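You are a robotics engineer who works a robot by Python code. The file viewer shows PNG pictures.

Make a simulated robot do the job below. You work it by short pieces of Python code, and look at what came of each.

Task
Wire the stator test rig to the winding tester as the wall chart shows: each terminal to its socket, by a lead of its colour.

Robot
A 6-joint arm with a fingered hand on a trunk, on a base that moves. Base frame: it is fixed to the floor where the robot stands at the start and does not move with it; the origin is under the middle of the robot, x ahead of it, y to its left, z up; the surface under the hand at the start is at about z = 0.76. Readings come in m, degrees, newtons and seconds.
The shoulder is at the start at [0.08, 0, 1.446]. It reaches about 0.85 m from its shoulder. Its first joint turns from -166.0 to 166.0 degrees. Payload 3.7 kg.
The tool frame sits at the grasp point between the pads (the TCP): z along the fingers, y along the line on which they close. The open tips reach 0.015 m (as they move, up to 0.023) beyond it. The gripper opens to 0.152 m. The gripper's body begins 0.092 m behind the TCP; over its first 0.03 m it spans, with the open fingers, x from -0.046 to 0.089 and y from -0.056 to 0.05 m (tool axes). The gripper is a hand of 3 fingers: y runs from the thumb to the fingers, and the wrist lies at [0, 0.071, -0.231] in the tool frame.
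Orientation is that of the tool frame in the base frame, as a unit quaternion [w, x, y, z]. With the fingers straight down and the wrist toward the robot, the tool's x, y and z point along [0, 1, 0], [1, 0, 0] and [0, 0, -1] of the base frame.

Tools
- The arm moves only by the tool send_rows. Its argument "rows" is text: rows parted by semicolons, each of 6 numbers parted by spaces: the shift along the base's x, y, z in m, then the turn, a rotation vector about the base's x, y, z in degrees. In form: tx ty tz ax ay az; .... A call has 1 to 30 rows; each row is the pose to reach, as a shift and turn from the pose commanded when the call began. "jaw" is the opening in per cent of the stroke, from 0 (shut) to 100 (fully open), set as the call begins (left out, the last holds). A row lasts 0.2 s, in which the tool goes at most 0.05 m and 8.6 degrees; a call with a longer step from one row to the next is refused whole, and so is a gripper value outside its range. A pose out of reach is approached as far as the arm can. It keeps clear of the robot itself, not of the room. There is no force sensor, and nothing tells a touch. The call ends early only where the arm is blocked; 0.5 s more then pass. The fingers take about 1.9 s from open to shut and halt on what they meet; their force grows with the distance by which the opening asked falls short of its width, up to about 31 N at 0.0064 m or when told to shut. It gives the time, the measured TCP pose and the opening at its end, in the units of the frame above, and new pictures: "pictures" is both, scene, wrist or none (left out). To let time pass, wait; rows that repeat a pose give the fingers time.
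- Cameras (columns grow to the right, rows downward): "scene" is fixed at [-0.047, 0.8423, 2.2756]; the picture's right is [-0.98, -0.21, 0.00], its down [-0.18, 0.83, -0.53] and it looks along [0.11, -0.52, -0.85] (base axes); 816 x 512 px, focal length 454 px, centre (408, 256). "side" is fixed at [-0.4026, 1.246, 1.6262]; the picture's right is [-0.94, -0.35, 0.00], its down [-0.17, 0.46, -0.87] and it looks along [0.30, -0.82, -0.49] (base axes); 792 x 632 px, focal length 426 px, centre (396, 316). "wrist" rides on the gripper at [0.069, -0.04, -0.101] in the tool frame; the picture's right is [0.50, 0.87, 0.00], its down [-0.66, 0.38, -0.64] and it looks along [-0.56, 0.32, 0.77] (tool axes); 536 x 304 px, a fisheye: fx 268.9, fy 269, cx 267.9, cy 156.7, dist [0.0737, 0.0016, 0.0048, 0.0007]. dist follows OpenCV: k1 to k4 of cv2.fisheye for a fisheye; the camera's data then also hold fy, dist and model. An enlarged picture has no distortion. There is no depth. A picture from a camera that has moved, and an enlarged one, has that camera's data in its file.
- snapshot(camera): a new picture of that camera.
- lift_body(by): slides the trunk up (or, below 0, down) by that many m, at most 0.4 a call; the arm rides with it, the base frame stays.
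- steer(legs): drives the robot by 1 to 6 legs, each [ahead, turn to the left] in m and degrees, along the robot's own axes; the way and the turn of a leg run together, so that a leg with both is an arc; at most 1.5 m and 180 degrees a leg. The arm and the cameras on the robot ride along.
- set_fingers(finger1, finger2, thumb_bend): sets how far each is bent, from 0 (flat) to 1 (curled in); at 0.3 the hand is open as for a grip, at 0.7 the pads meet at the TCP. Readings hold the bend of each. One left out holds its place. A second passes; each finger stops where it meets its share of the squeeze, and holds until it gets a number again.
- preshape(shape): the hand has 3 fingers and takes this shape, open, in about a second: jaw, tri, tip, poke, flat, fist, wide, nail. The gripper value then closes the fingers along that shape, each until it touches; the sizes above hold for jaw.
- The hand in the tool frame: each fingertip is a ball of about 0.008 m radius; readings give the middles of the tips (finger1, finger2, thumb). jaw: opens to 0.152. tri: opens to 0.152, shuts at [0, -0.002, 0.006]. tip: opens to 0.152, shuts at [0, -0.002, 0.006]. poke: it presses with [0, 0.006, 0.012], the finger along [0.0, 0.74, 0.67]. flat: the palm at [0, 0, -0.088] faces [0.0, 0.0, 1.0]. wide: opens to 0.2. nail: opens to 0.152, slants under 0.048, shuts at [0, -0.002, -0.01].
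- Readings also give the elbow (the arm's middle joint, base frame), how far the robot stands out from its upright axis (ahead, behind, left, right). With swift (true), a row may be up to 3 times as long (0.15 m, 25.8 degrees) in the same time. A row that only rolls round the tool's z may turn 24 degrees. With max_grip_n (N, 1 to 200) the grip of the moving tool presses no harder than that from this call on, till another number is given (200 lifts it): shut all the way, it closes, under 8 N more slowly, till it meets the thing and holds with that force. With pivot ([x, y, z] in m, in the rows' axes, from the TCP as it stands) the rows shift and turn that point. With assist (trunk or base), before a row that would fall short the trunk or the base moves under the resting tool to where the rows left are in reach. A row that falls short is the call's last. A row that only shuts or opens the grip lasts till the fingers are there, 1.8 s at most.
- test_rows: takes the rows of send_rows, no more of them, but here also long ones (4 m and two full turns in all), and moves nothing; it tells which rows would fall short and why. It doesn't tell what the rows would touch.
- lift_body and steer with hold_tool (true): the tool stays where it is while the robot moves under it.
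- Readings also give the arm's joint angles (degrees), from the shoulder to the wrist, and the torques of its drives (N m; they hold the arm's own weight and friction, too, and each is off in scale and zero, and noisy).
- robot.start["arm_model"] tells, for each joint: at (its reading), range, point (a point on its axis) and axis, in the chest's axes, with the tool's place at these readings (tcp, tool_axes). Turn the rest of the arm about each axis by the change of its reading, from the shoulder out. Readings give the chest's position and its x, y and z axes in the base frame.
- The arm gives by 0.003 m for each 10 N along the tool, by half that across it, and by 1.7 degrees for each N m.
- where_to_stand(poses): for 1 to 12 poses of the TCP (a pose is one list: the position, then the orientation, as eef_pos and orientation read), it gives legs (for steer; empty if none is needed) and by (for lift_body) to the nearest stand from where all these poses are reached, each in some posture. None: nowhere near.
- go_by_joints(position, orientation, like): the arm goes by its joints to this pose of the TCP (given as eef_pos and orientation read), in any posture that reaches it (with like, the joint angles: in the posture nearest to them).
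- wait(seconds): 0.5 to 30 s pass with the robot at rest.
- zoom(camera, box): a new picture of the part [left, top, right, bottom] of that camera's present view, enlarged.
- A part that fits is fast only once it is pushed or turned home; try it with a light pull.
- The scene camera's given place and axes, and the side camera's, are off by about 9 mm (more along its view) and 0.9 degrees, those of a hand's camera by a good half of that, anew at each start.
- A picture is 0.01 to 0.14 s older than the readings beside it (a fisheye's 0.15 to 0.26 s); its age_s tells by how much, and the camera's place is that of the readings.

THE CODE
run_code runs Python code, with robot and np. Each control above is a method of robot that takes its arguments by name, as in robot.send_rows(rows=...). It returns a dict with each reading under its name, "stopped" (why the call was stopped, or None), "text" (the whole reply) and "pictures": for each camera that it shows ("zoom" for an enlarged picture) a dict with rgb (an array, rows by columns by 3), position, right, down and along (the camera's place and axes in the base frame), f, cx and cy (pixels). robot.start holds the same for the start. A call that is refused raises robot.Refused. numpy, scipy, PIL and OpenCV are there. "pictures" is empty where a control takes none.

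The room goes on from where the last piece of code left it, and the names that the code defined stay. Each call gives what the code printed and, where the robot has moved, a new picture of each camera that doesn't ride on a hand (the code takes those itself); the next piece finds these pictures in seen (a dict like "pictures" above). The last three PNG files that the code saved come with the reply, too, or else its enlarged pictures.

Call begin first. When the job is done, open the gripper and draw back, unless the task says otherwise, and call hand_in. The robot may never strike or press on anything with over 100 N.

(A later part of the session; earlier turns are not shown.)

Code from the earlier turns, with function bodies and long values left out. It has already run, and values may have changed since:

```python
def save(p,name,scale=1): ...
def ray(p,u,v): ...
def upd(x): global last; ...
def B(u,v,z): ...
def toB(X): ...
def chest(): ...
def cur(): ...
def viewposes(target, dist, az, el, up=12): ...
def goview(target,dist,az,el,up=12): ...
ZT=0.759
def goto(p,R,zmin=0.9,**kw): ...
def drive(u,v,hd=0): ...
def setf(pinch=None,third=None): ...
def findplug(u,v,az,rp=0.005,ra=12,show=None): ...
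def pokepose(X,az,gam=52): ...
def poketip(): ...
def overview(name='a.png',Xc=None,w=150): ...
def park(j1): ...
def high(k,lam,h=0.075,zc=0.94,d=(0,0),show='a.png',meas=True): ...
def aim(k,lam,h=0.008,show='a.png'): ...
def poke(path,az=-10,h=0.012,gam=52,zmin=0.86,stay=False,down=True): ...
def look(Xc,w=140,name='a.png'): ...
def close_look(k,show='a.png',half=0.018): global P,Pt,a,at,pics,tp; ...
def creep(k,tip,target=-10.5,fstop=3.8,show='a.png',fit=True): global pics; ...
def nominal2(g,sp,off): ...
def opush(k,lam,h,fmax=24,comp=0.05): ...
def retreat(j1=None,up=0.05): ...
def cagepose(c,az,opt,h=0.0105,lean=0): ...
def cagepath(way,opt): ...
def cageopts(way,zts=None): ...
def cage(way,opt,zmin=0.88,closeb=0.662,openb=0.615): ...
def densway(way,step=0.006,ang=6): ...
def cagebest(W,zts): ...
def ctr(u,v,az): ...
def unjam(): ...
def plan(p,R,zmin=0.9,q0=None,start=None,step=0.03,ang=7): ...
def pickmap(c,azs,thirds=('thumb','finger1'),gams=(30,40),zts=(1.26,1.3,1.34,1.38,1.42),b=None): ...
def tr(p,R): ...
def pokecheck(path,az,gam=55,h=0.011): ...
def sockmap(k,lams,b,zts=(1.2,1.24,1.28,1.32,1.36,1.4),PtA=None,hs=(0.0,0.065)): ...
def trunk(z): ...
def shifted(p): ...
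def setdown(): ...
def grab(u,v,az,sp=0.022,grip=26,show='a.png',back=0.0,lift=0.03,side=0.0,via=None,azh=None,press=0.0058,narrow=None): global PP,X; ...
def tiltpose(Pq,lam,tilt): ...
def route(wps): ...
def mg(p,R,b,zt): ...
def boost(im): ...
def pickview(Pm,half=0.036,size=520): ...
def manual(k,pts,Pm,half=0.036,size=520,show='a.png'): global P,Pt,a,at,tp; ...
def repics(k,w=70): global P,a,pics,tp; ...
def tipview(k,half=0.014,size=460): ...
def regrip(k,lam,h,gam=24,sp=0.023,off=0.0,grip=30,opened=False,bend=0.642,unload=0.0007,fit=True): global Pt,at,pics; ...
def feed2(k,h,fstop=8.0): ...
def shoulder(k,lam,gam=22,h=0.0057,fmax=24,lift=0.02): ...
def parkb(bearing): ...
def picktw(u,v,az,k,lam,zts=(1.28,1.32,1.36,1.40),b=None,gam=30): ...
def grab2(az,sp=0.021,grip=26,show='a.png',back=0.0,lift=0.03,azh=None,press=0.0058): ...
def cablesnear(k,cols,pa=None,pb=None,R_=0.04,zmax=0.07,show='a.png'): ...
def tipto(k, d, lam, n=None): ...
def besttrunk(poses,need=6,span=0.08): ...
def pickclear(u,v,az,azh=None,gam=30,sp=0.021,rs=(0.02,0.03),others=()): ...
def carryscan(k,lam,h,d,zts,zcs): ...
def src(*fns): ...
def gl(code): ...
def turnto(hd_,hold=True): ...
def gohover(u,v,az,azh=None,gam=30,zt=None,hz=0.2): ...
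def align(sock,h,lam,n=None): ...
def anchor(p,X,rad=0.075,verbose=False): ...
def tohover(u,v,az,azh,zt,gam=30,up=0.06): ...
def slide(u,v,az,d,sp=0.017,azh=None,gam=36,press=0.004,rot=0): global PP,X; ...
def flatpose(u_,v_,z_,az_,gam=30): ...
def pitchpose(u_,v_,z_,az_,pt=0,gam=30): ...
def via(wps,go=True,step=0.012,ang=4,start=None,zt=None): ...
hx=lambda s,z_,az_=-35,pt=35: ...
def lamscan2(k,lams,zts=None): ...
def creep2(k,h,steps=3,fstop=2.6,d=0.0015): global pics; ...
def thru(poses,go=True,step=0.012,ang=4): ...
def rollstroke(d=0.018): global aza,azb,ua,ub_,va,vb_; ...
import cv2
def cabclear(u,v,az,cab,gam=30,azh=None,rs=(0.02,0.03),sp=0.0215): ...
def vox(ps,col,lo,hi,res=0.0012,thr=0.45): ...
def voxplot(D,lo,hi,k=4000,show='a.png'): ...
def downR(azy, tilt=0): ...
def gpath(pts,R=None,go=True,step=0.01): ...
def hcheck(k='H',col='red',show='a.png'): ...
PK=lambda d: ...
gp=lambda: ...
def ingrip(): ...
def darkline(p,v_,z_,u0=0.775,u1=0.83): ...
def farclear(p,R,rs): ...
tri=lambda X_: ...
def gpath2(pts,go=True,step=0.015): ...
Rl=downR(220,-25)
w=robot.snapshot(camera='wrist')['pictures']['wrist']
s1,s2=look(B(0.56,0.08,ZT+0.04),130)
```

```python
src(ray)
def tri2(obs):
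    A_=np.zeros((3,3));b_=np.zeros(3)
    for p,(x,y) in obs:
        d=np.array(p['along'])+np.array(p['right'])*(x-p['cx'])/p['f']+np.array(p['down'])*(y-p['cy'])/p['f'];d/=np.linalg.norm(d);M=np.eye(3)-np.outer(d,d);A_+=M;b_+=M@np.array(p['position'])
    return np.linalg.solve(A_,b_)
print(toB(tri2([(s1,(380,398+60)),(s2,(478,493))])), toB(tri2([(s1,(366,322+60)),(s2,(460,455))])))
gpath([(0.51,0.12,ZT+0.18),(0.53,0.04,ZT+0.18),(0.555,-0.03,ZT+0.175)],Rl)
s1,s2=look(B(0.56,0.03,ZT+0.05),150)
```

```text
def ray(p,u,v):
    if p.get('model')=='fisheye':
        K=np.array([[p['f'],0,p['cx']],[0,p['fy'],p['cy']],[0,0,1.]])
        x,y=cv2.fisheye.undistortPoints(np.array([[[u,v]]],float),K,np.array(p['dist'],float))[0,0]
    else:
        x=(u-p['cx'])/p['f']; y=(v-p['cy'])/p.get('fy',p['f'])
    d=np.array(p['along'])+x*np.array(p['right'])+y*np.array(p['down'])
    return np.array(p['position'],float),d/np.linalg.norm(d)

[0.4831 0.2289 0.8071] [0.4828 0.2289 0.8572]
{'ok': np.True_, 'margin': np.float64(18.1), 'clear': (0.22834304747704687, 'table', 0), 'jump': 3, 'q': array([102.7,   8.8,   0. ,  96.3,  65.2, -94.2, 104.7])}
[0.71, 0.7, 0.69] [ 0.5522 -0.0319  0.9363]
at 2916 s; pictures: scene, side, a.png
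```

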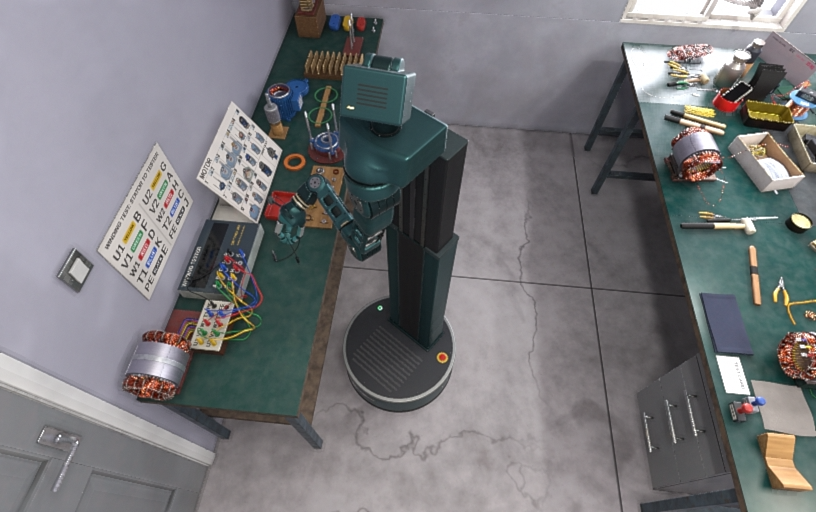

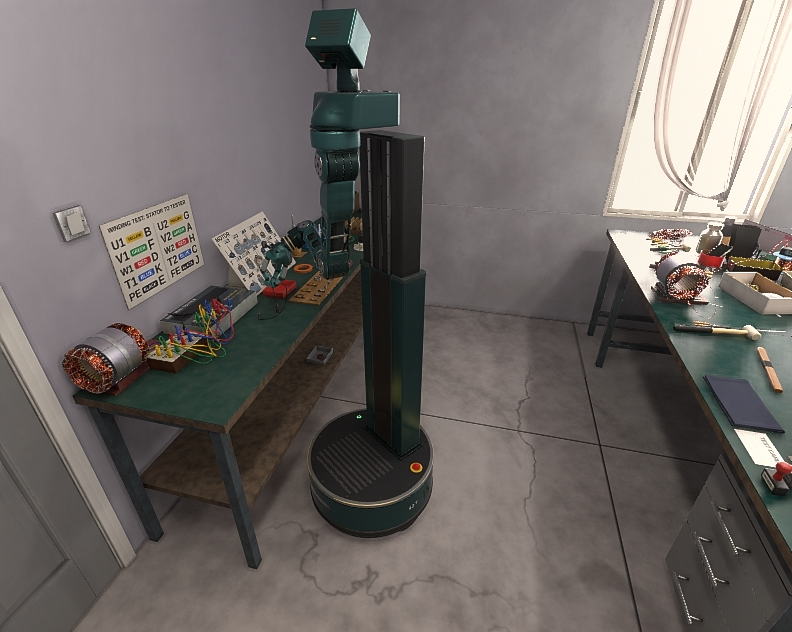

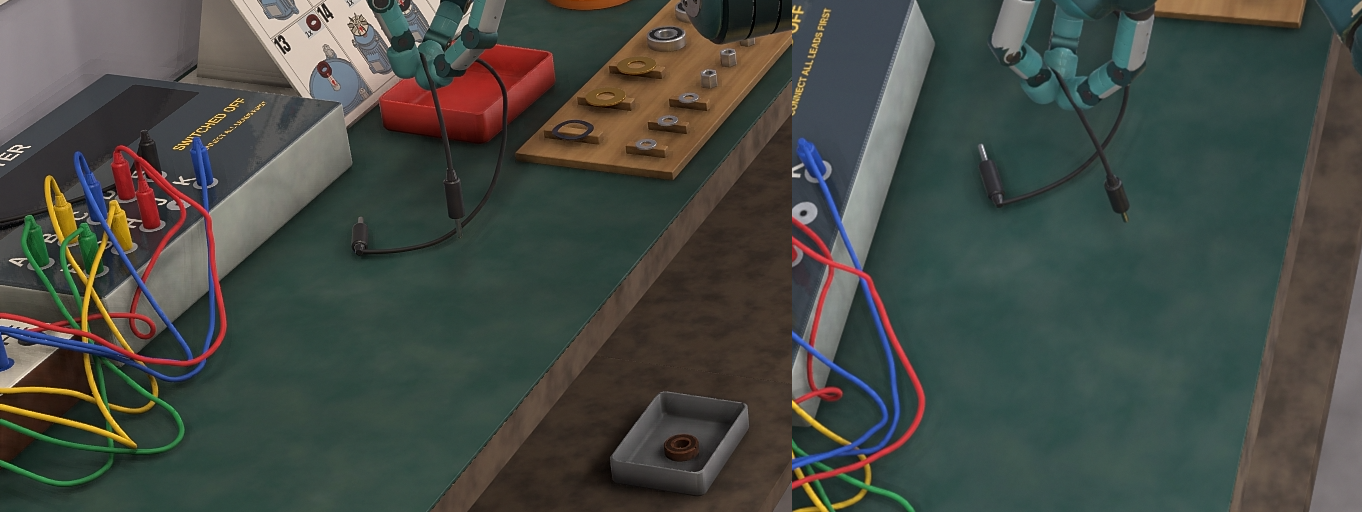

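```python
trunk(1.36)
gpath([(0.545,-0.045,ZT+0.128),(0.532,-0.01,ZT+0.122),(0.515,0.035,ZT+0.105)],Rl)
s1,s2=look(B(0.56,0.03,ZT+0.05),130)
```

```text
trunk 1.360 [102.7, 10.9, 0.0, 105.5, 66.1, -99.0, 115.2]
{'ok': np.True_, 'margin': np.float64(16.4), 'clear': (0.1587438776716495, 'table', 0), 'jump': 2, 'q': array([ 99.9,  -3.9,   0. , 107.6,  64.5, -91.1, 104.6])}
[0.71, 0.7, 0.69] [0.5112 0.0315 0.8666]
at 2922 s; pictures: scene, side, a.png
```

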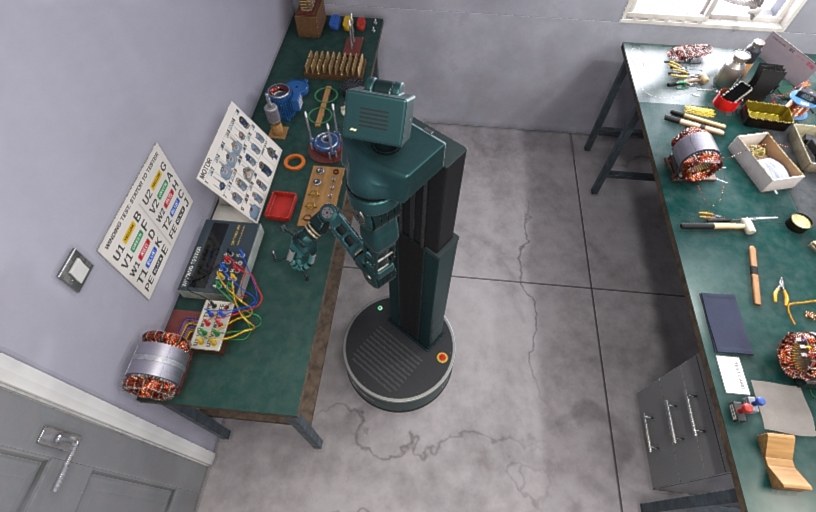

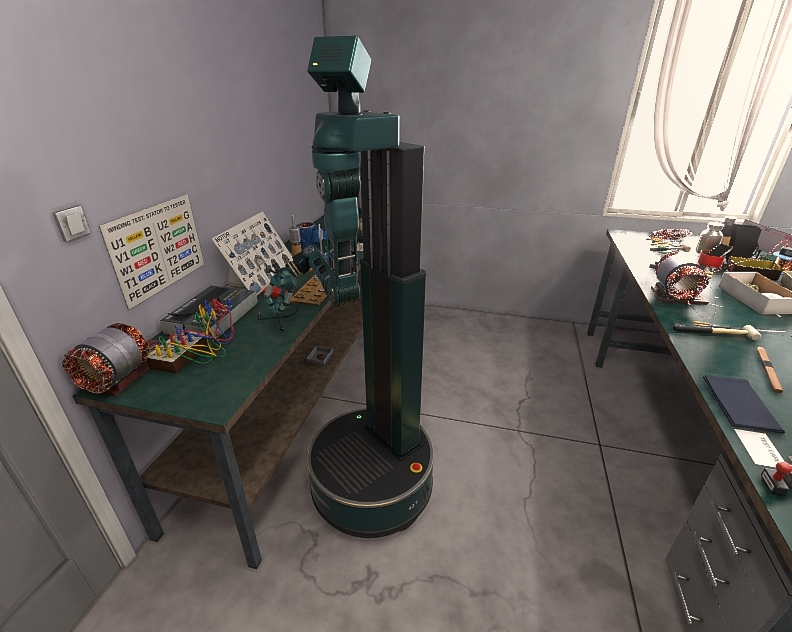

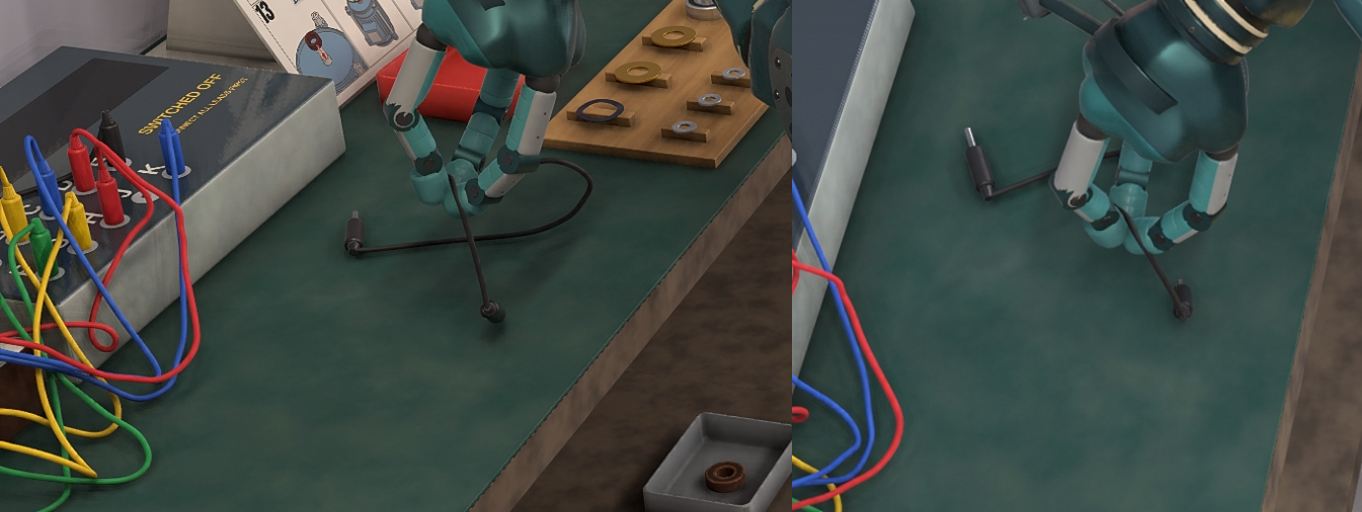

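```python
gpath([(0.515,0.08,ZT+0.098),(0.53,0.13,ZT+0.075),(0.545,0.17,ZT+0.06)],Rl)
s1,s2=look(B(0.56,0.08,ZT+0.03),130)
w=robot.snapshot(camera='wrist')['pictures']['wrist'];save(cv2.resize(w['rgb'],None,fx=2,fy=2),'b.png')
```

```text
{'ok': np.True_, 'margin': np.float64(25.2), 'clear': (0.1137242040176723, 'table', 0), 'jump': 2, 'q': array([ 69.6, -11.1,   0. , 104.7,  58.3, -60.1, 110.4])}
[0.71, 0.7, 0.69] [0.5417 0.1686 0.8199]
at 2926 s; pictures: scene, side, a.png, b.png
```

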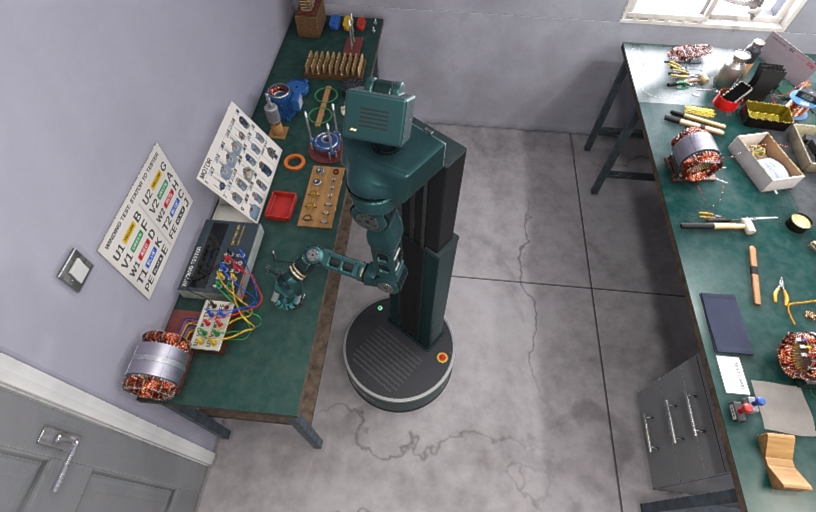

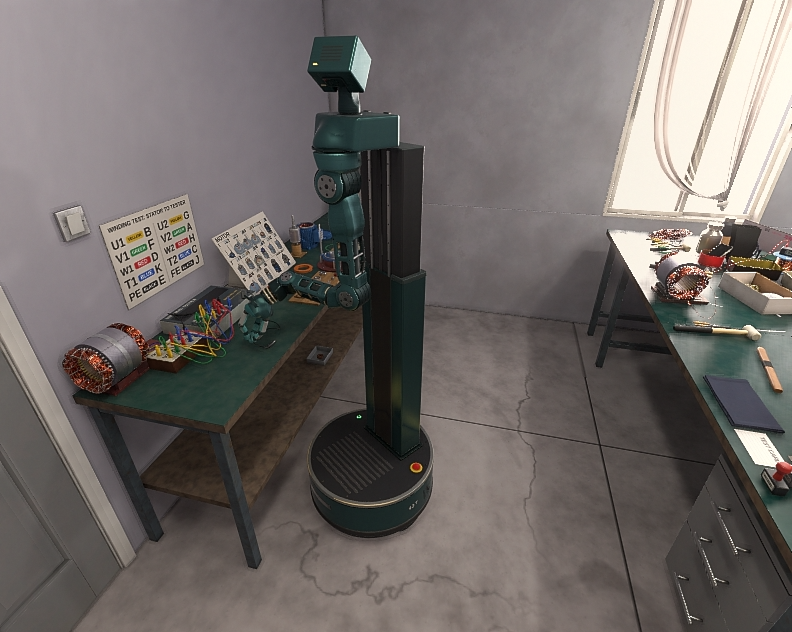

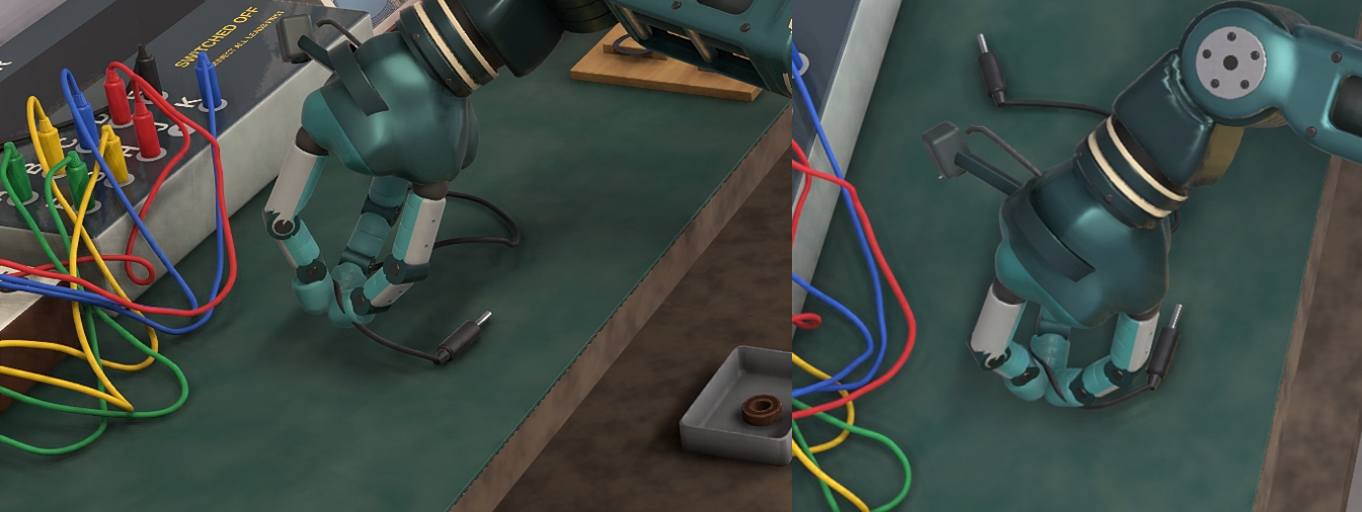

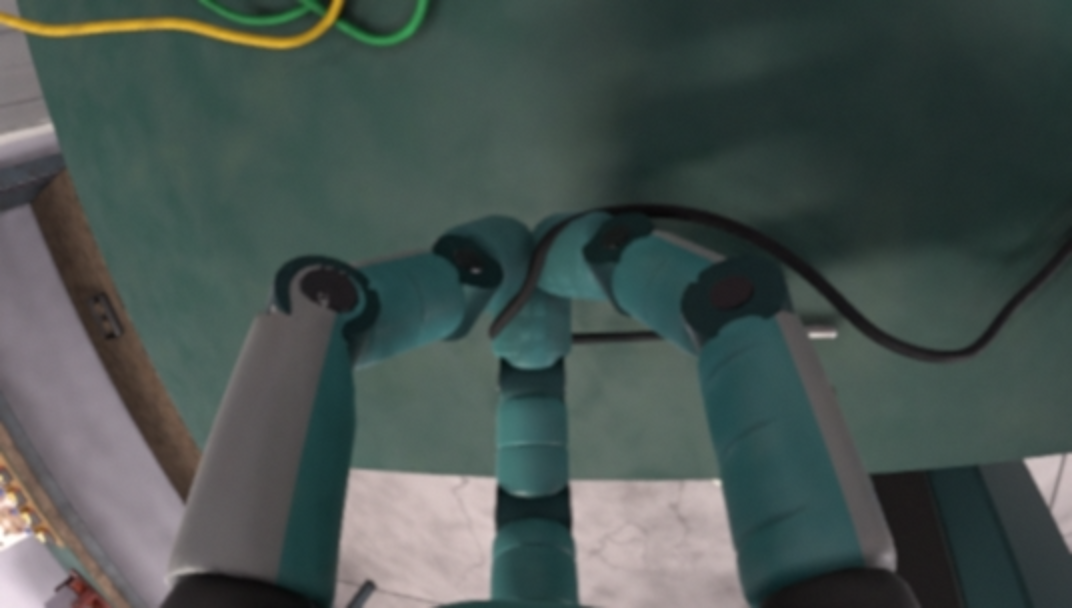

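```python
rA=findplug(0.495,0.11,-97,rp=0.02,ra=20,show='a.png')
for b in [(0.149,0.058,55),(0.149,0.058,65),(0.149,0.16,55),(0.149,0.25,55)]:
    print(b)
    for (u,v,az) in [rA,(0.52,0.2,-65),(0.49,0.15,-75)]:
        picktw(u,v,az,'FE',225,zts=(1.25,1.3,1.36,1.40),b=b)
    picktw(0.64,-0.04,-60,'J',225,zts=(1.25,1.3,1.36,1.40),b=b)
```

```text
plug [  0.4969   0.1111 -96.7097   0.465 ]
(0.149, 0.058, 55)
(np.float64(0.497), np.float64(0.111), -97) FE 225 1.25:- - | 1.30:- - | 1.36:- s7 | 1.40:- s16
(0.52, 0.2, -65) FE 225 1.25:- - | 1.30:- - | 1.36:- s7 | 1.40:- s16
(0.49, 0.15, -75) FE 225 1.25:- - | 1.30:- - | 1.36:- s7 | 1.40:- s16
(0.64, -0.04, -60) J 225 1.25:m29 j5 -103 - | 1.30:m31 j5 -107 s1 tw48 | 1.36:- s13 | 1.40:- s19
(0.149, 0.058, 65)
(np.float64(0.497), np.float64(0.111), -97) FE 225 1.25:- - | 1.30:- - | 1.36:- s10 | 1.40:- s20
(0.52, 0.2, -65) FE 225 1.25:- - | 1.30:- - | 1.36:- s10 | 1.40:- s20
(0.49, 0.15, -75) FE 225 1.25:- - | 1.30:- - | 1.36:- s10 | 1.40:- s20
(0.64, -0.04, -60) J 225 1.25:m37 j5 -104 - | 1.30:m32 j5 -108 s5 tw48 | 1.36:- s17 | 1.40:- s5
(0.149, 0.16, 55)
(np.float64(0.497), np.float64(0.111), -97) FE 225 1.25:- - | 1.30:- - | 1.36:- s10 | 1.40:- s19
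(0.52, 0.2, -65) FE 225 1.25:m5 j5 -97 - | 1.30:m4 j5 -92 - | 1.36:m3 j5 -83 s10 tw38 | 1.40:- s19
(0.49, 0.15, -75) FE 225 1.25:m2 j5 -97 - | 1.30:m1 j5 -91 - | 1.36:m1 j5 -82 s10 tw33 | 1.40:- s19
(0.64, -0.04, -60) J 225 1.25:m38 j5 -109 s4 tw50 | 1.30:m37 j5 -116 s14 tw46 | 1.36:- - | 1.40:- -
(0.149, 0.25, 55)
(np.float64(0.497), np.float64(0.111), -97) FE 225 1.25:m8 j5 -97 - | 1.30:m6 j5 -92 s4 tw21 | 1.36:- s17 | 1.40:- s11
(0.52, 0.2, -65) FE 225 1.25:m9 j5 -99 - | 1.30:m10 j5 -98 s4 tw45 | 1.36:m14 j5 -95 s17 tw40 | 1.40:- s11
(0.49, 0.15, -75) FE 225 1.25:m11 j5 -99 - | 1.30:m13 j5 -97 s4 tw38 | 1.36:m15 j5 -95 s17 tw34 | 1.40:- s11
(0.64, -0.04, -60) J 225 1.25:m45 j5 -118 - | 1.30:m29 j5 -129 - | 1.36:- - | 1.40:- -
at 2926 s; pictures: a.png
```

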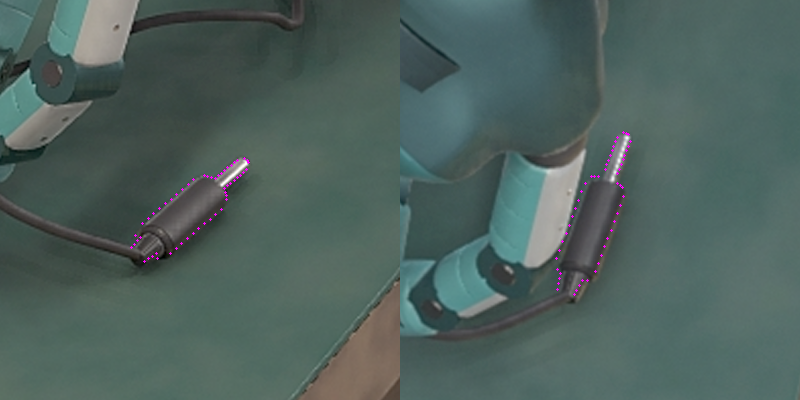

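```python
gpath([(0.53,0.21,ZT+0.045),(0.515,0.25,ZT+0.028),(0.505,0.275,ZT+0.022)],Rl)
s1,s2=look(B(0.56,0.12,ZT+0.03),150)
```

```text
{'ok': np.True_, 'margin': np.float64(7.0), 'clear': (0.0757071370845987, 'table', 0), 'jump': 3, 'q': array([ 40.9, -17. ,   0. , 101.1,  49.4, -31.2, 123.5])}
[0.71, 0.7, 0.69] [0.5016 0.2726 0.7809]
at 2930 s; pictures: scene, side, a.png
```

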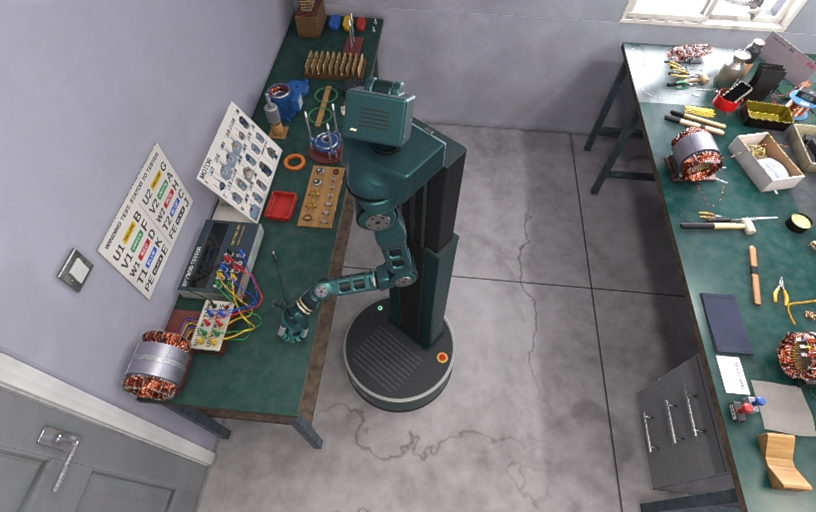

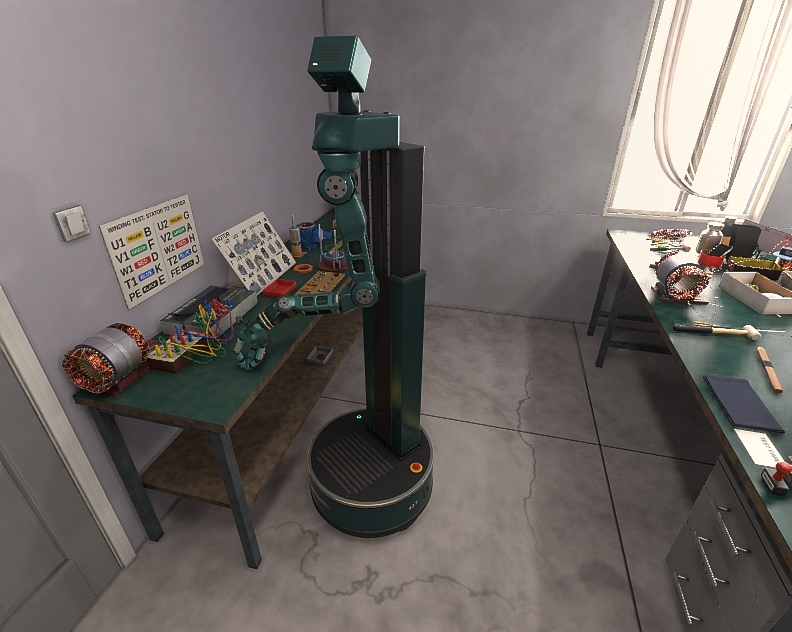

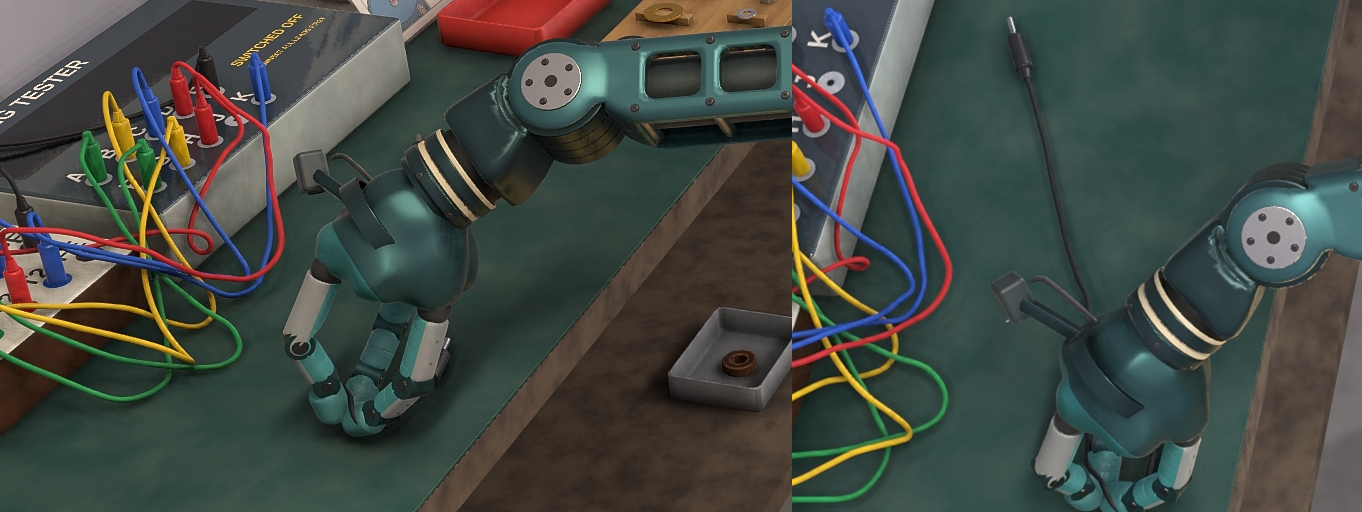

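```python
setf(0.62,0.62);upd(robot.wait(seconds=0.5))
w=robot.snapshot(camera='wrist')['pictures']['wrist'];save(cv2.resize(w['rgb'],None,fx=2,fy=2),'b.png')
s1,s2=look(B(0.5,0.24,ZT+0.03),90)
```

```text
at 2931 s; pictures: scene, side, b.png, a.png
```

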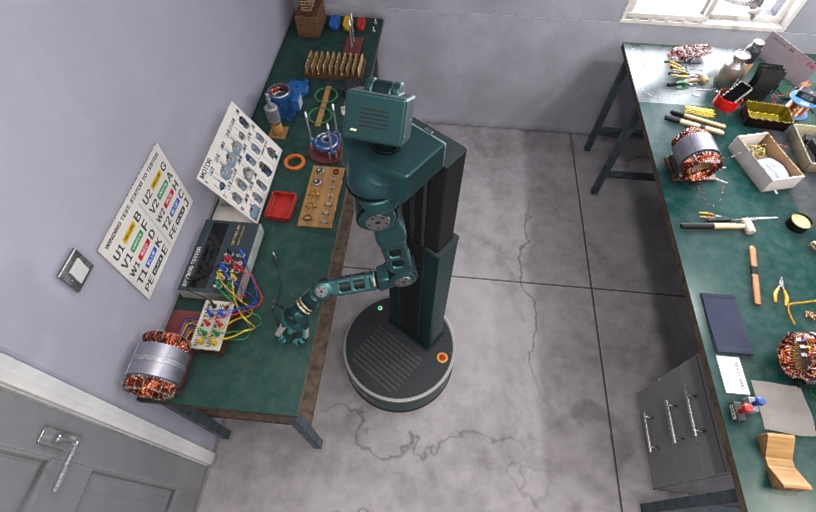

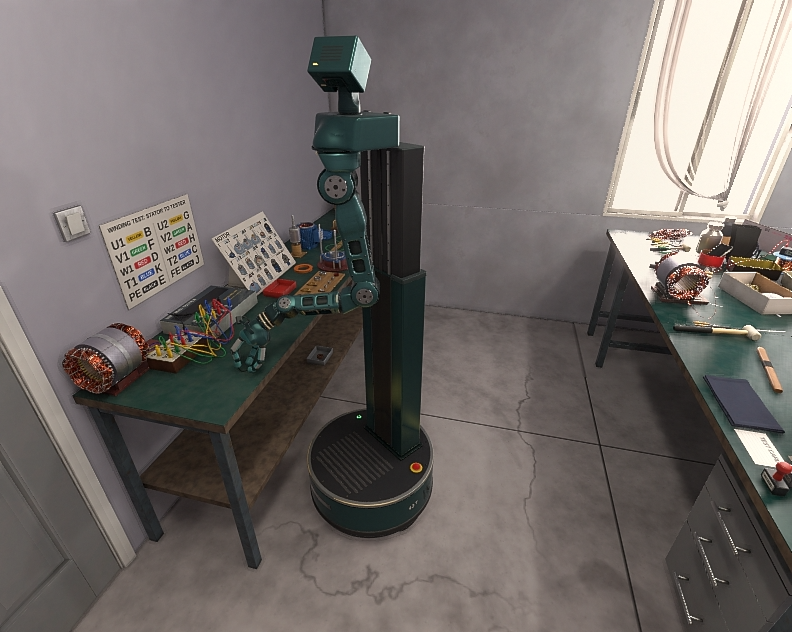

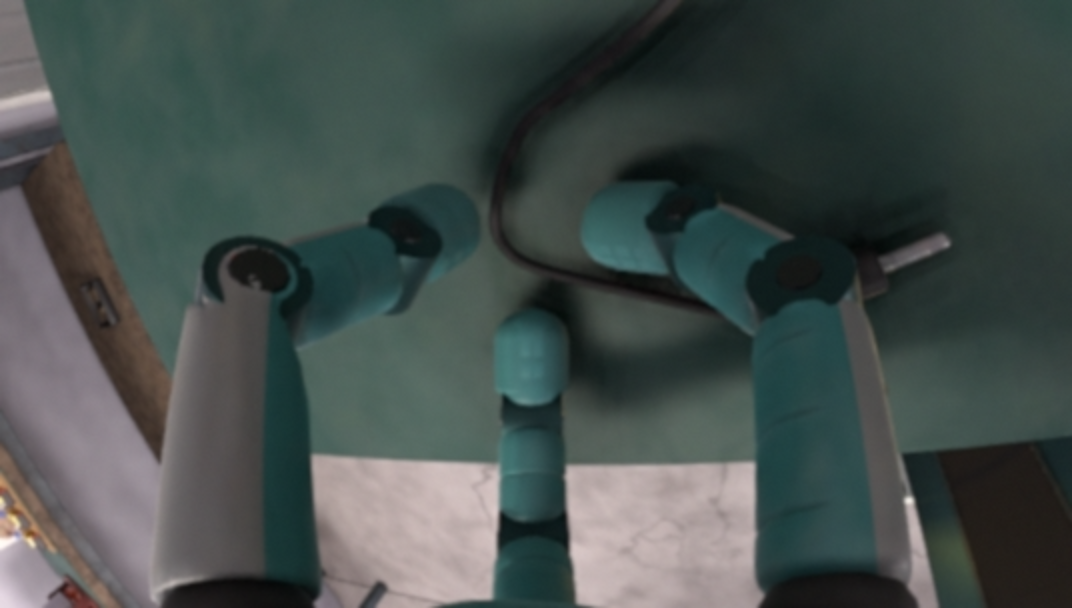

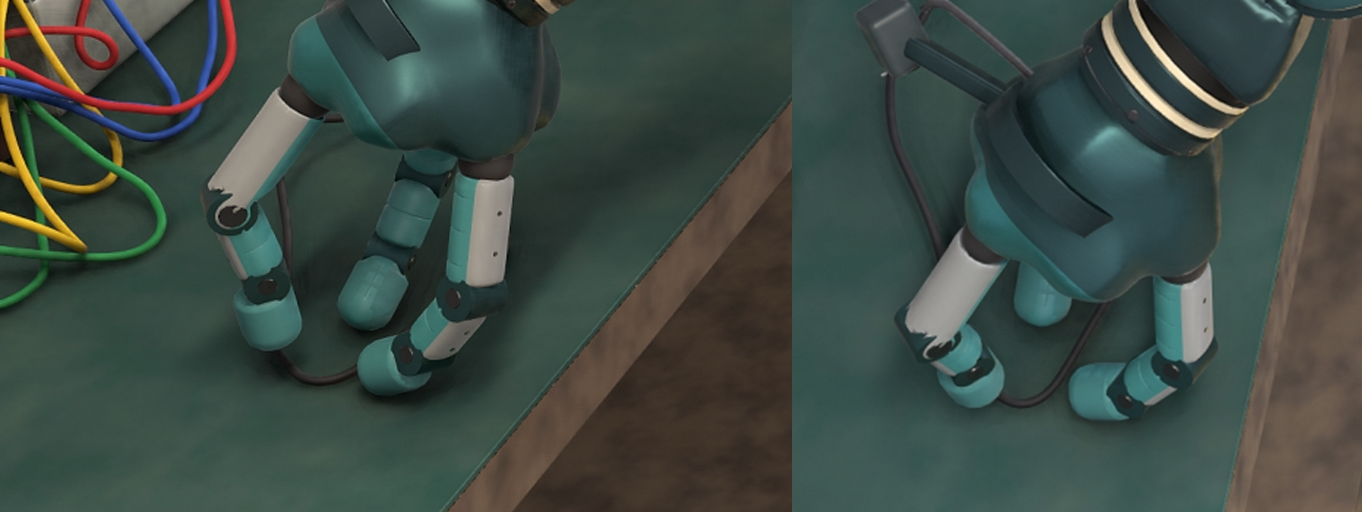

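```python
upd(robot.lift_body(by=0.14));upd(robot.wait(seconds=0.5))
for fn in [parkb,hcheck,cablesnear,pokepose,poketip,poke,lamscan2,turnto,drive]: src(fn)
s1,s2=look(B(0.6,0.1,ZT+0.03),150)
```

```text
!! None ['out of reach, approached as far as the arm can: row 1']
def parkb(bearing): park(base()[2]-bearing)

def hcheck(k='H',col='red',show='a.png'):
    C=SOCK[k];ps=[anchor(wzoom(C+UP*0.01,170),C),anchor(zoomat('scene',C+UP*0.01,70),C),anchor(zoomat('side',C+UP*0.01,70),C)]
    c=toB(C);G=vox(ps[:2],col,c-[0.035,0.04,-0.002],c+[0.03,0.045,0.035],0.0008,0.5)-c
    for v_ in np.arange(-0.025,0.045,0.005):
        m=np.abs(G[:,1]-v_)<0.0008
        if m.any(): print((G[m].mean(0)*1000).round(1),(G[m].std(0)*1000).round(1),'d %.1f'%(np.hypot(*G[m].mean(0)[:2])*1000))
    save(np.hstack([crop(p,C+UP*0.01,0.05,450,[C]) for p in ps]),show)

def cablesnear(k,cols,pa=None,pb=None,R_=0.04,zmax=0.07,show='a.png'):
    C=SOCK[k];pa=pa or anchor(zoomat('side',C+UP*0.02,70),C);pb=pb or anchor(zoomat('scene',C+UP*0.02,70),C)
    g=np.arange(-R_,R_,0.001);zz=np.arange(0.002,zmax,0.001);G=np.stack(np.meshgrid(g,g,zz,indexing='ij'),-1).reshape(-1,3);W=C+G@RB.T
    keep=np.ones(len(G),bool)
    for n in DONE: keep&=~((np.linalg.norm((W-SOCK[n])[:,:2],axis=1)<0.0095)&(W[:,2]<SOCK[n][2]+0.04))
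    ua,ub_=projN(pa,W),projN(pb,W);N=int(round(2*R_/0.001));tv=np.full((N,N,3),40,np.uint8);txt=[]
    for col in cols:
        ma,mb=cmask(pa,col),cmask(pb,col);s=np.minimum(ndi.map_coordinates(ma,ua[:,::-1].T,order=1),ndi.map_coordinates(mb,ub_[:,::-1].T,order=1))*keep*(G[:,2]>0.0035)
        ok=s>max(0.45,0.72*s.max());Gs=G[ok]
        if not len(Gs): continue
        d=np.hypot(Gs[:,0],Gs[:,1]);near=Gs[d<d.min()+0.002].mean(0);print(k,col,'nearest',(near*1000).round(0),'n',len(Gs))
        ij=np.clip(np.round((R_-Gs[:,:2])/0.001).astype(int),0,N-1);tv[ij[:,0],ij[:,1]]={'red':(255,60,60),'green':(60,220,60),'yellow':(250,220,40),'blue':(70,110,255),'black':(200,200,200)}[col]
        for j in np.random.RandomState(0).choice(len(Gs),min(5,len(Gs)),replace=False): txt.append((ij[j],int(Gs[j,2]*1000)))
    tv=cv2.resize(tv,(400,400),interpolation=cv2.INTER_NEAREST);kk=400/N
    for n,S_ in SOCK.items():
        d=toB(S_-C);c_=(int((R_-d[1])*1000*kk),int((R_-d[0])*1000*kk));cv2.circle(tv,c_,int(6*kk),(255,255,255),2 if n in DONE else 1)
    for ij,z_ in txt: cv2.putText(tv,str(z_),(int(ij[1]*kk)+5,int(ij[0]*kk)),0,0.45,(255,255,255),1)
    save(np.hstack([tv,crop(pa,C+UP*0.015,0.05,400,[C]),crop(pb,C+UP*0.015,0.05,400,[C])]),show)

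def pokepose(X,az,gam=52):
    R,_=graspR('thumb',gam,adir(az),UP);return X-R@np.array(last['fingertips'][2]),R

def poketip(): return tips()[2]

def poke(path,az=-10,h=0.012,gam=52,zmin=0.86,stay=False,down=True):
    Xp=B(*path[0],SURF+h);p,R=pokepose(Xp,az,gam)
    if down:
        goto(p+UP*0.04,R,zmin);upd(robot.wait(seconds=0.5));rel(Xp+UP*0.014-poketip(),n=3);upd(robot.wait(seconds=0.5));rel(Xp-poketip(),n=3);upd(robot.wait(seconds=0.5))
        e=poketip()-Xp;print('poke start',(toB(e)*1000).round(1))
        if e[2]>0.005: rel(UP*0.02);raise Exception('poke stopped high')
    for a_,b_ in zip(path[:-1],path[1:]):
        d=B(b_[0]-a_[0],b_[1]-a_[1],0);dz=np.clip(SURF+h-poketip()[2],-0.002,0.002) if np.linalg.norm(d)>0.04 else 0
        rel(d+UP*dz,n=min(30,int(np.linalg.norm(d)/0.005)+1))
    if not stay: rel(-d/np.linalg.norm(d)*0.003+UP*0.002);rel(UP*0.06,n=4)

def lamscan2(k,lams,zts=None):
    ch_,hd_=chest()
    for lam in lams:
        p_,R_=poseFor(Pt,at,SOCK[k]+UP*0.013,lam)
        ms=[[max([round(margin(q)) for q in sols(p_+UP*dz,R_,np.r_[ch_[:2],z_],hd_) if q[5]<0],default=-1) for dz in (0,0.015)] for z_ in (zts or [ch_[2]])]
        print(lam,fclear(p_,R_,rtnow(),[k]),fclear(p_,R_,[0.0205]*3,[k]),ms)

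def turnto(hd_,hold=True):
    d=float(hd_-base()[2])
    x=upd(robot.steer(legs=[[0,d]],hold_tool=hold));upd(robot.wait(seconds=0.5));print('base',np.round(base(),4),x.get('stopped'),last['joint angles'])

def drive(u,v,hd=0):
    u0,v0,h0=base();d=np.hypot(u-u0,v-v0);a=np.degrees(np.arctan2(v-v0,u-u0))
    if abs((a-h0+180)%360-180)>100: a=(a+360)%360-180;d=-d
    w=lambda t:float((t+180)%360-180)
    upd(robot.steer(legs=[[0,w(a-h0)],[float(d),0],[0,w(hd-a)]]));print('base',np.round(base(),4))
at 2934 s; pictures: scene, side, a.png
```

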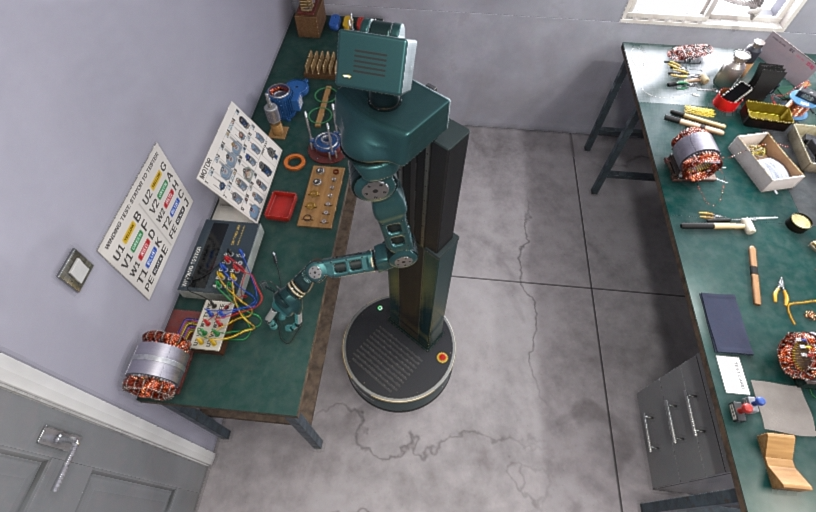

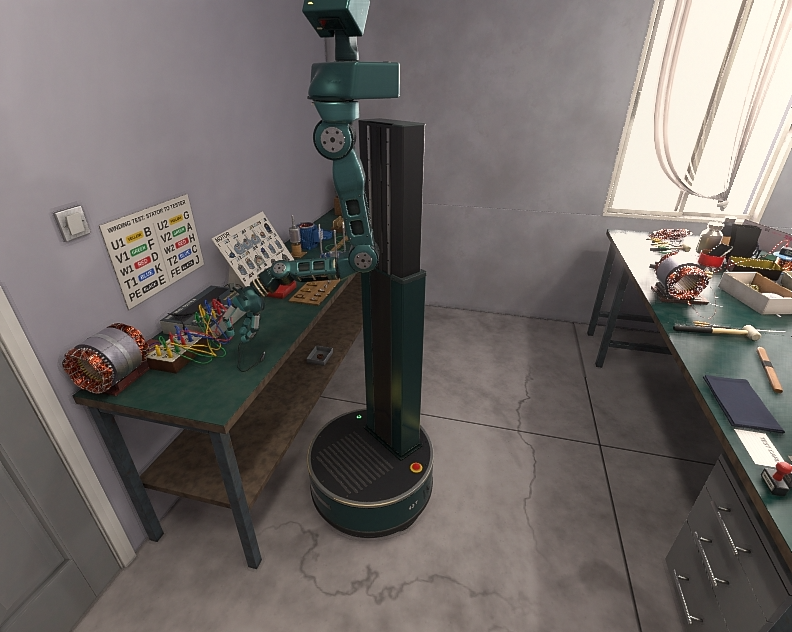

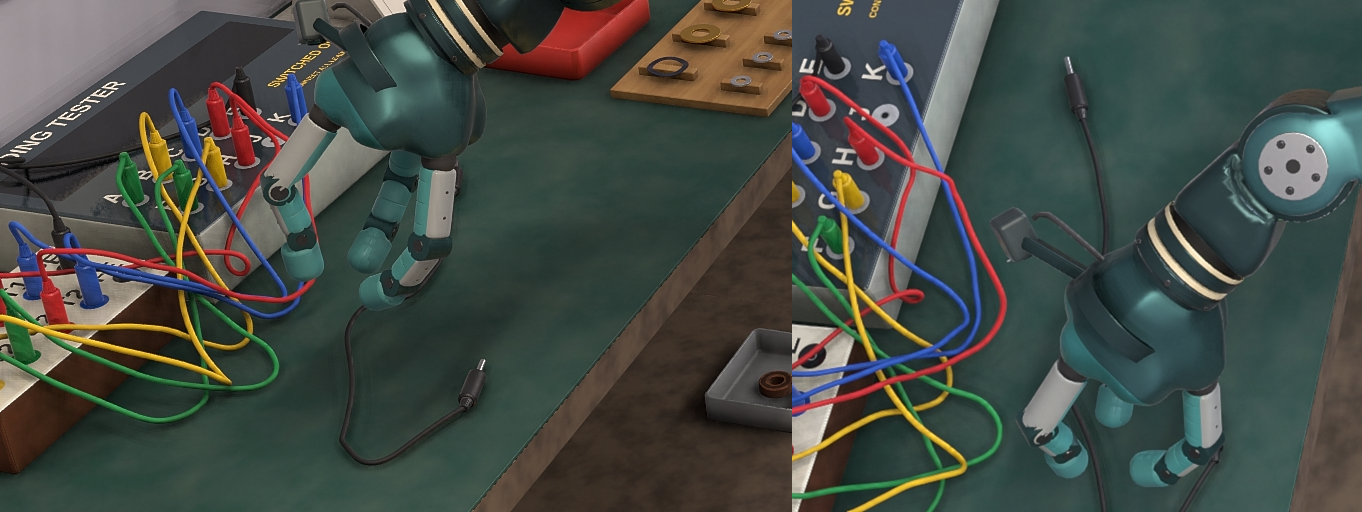

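```python
print(chest()[0],toB(cur()[0]))
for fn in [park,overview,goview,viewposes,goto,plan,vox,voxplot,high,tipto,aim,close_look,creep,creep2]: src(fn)
```

```text
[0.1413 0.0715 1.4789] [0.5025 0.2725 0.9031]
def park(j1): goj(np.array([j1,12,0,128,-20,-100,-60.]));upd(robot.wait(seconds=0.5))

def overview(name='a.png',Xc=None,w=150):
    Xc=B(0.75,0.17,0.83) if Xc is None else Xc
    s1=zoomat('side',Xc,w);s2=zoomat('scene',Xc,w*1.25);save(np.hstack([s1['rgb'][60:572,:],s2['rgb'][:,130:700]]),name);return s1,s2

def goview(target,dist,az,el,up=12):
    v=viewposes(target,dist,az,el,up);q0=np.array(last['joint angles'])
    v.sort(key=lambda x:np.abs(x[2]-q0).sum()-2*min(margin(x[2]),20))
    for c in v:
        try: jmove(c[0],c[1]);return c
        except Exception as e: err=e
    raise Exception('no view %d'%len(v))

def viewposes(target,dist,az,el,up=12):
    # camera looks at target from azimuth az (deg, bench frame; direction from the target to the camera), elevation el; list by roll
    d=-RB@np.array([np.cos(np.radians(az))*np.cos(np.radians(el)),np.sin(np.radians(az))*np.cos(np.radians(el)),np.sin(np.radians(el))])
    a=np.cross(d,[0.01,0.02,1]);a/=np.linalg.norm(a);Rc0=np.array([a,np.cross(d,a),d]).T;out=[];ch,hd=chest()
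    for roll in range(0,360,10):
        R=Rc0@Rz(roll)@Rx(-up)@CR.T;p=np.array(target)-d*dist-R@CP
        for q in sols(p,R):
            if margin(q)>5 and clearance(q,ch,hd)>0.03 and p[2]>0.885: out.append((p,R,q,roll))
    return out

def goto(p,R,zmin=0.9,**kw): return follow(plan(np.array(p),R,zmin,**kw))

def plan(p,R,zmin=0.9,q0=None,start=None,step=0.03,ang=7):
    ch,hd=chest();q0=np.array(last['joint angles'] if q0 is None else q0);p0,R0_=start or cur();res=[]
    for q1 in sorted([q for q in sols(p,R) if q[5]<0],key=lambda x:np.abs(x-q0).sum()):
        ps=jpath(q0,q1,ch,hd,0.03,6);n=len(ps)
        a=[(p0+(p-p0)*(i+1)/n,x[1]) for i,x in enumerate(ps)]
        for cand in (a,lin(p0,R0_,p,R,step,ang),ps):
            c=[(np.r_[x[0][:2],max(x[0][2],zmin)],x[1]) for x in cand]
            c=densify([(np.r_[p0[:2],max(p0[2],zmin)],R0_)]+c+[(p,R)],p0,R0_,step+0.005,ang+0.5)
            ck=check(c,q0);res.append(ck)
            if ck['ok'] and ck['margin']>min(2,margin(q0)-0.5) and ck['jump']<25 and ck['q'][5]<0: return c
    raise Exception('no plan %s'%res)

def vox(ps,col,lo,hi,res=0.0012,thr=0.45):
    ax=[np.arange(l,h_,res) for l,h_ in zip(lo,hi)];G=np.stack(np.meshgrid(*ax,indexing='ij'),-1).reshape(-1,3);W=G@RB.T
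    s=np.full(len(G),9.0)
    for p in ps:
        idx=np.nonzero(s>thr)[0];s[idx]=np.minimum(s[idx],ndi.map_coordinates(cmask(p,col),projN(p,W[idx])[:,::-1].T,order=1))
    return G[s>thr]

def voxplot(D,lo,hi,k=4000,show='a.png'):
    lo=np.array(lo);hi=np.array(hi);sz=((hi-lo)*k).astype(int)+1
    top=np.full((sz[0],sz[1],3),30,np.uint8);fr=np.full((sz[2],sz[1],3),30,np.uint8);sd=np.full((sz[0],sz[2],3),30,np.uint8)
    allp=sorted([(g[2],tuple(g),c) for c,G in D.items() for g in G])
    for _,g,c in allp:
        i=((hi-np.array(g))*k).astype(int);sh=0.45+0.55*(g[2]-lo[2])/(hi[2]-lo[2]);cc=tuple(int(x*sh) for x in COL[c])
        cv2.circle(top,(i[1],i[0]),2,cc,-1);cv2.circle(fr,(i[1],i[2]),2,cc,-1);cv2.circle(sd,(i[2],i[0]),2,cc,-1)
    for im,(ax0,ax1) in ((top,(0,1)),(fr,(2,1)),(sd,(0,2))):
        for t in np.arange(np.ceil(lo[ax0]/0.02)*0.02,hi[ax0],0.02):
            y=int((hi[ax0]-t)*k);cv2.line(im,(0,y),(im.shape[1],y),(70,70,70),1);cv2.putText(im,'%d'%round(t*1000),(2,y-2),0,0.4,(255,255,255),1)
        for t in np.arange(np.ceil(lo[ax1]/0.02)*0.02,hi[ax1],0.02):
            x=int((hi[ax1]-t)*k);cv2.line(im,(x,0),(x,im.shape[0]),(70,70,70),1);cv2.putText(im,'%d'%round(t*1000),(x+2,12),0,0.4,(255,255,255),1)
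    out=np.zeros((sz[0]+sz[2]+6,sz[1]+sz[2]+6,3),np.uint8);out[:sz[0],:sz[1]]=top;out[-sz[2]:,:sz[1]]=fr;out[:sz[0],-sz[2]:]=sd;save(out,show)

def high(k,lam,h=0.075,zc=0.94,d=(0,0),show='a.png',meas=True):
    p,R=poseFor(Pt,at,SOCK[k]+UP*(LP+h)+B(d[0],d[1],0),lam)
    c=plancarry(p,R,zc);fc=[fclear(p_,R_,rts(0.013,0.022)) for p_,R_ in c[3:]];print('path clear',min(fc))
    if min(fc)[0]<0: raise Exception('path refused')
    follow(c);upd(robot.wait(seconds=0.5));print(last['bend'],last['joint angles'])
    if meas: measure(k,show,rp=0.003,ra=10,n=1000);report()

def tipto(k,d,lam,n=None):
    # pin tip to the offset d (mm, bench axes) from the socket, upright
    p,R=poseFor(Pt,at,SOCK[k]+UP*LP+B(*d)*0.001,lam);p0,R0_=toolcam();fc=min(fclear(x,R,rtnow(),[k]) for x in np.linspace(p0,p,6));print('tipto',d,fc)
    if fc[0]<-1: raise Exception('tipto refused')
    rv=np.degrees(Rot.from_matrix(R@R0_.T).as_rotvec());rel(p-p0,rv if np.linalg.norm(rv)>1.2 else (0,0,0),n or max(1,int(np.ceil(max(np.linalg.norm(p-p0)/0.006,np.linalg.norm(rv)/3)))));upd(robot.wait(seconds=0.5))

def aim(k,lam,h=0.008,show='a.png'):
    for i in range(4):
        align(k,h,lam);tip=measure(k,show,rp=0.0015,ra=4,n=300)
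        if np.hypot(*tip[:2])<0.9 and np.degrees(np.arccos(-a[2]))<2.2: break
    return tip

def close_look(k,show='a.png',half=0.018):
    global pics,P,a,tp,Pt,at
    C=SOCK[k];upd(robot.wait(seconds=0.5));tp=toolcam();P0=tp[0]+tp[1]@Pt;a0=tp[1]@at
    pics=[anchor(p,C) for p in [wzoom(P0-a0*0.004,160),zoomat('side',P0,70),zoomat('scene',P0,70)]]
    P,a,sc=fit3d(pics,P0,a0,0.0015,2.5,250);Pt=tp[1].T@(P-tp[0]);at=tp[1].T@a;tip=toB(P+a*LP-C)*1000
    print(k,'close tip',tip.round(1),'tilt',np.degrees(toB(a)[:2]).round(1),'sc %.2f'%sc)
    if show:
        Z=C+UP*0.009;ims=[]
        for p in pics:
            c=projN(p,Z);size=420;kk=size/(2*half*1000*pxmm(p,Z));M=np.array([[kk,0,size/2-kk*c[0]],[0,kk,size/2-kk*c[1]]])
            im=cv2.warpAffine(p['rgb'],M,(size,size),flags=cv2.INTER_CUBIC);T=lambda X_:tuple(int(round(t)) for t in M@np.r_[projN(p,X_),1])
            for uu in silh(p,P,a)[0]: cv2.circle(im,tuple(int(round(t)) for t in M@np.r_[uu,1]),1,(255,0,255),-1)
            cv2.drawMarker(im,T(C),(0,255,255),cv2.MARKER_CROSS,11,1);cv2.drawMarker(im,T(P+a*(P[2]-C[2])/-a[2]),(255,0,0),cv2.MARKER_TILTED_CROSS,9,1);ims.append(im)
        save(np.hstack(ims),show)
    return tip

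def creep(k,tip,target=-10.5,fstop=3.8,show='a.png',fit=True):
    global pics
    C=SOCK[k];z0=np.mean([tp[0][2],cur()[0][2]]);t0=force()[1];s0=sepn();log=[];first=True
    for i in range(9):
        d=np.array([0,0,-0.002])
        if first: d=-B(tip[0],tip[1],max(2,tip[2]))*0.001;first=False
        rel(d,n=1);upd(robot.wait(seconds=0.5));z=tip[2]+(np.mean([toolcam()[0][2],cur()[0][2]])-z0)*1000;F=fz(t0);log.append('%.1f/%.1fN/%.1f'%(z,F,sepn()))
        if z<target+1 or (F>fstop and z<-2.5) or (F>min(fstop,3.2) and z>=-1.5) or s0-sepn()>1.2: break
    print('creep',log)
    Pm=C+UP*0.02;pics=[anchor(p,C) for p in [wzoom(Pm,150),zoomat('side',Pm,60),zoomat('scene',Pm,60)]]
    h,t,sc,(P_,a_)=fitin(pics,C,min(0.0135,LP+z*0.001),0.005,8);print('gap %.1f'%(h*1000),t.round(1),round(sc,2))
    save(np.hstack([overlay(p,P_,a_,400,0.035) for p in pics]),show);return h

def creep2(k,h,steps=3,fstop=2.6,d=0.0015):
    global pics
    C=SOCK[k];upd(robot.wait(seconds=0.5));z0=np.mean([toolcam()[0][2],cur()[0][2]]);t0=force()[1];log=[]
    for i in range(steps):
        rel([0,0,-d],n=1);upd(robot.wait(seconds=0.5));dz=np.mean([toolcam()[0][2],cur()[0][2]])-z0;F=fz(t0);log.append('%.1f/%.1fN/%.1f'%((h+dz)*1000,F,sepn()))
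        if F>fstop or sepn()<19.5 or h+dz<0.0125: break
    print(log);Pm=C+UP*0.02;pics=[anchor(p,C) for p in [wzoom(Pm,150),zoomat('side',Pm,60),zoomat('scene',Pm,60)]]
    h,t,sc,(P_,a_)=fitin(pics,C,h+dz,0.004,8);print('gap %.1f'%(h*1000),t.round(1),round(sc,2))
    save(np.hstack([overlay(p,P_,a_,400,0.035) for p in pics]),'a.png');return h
at 2934 s; pictures: none, as the robot has not moved
```

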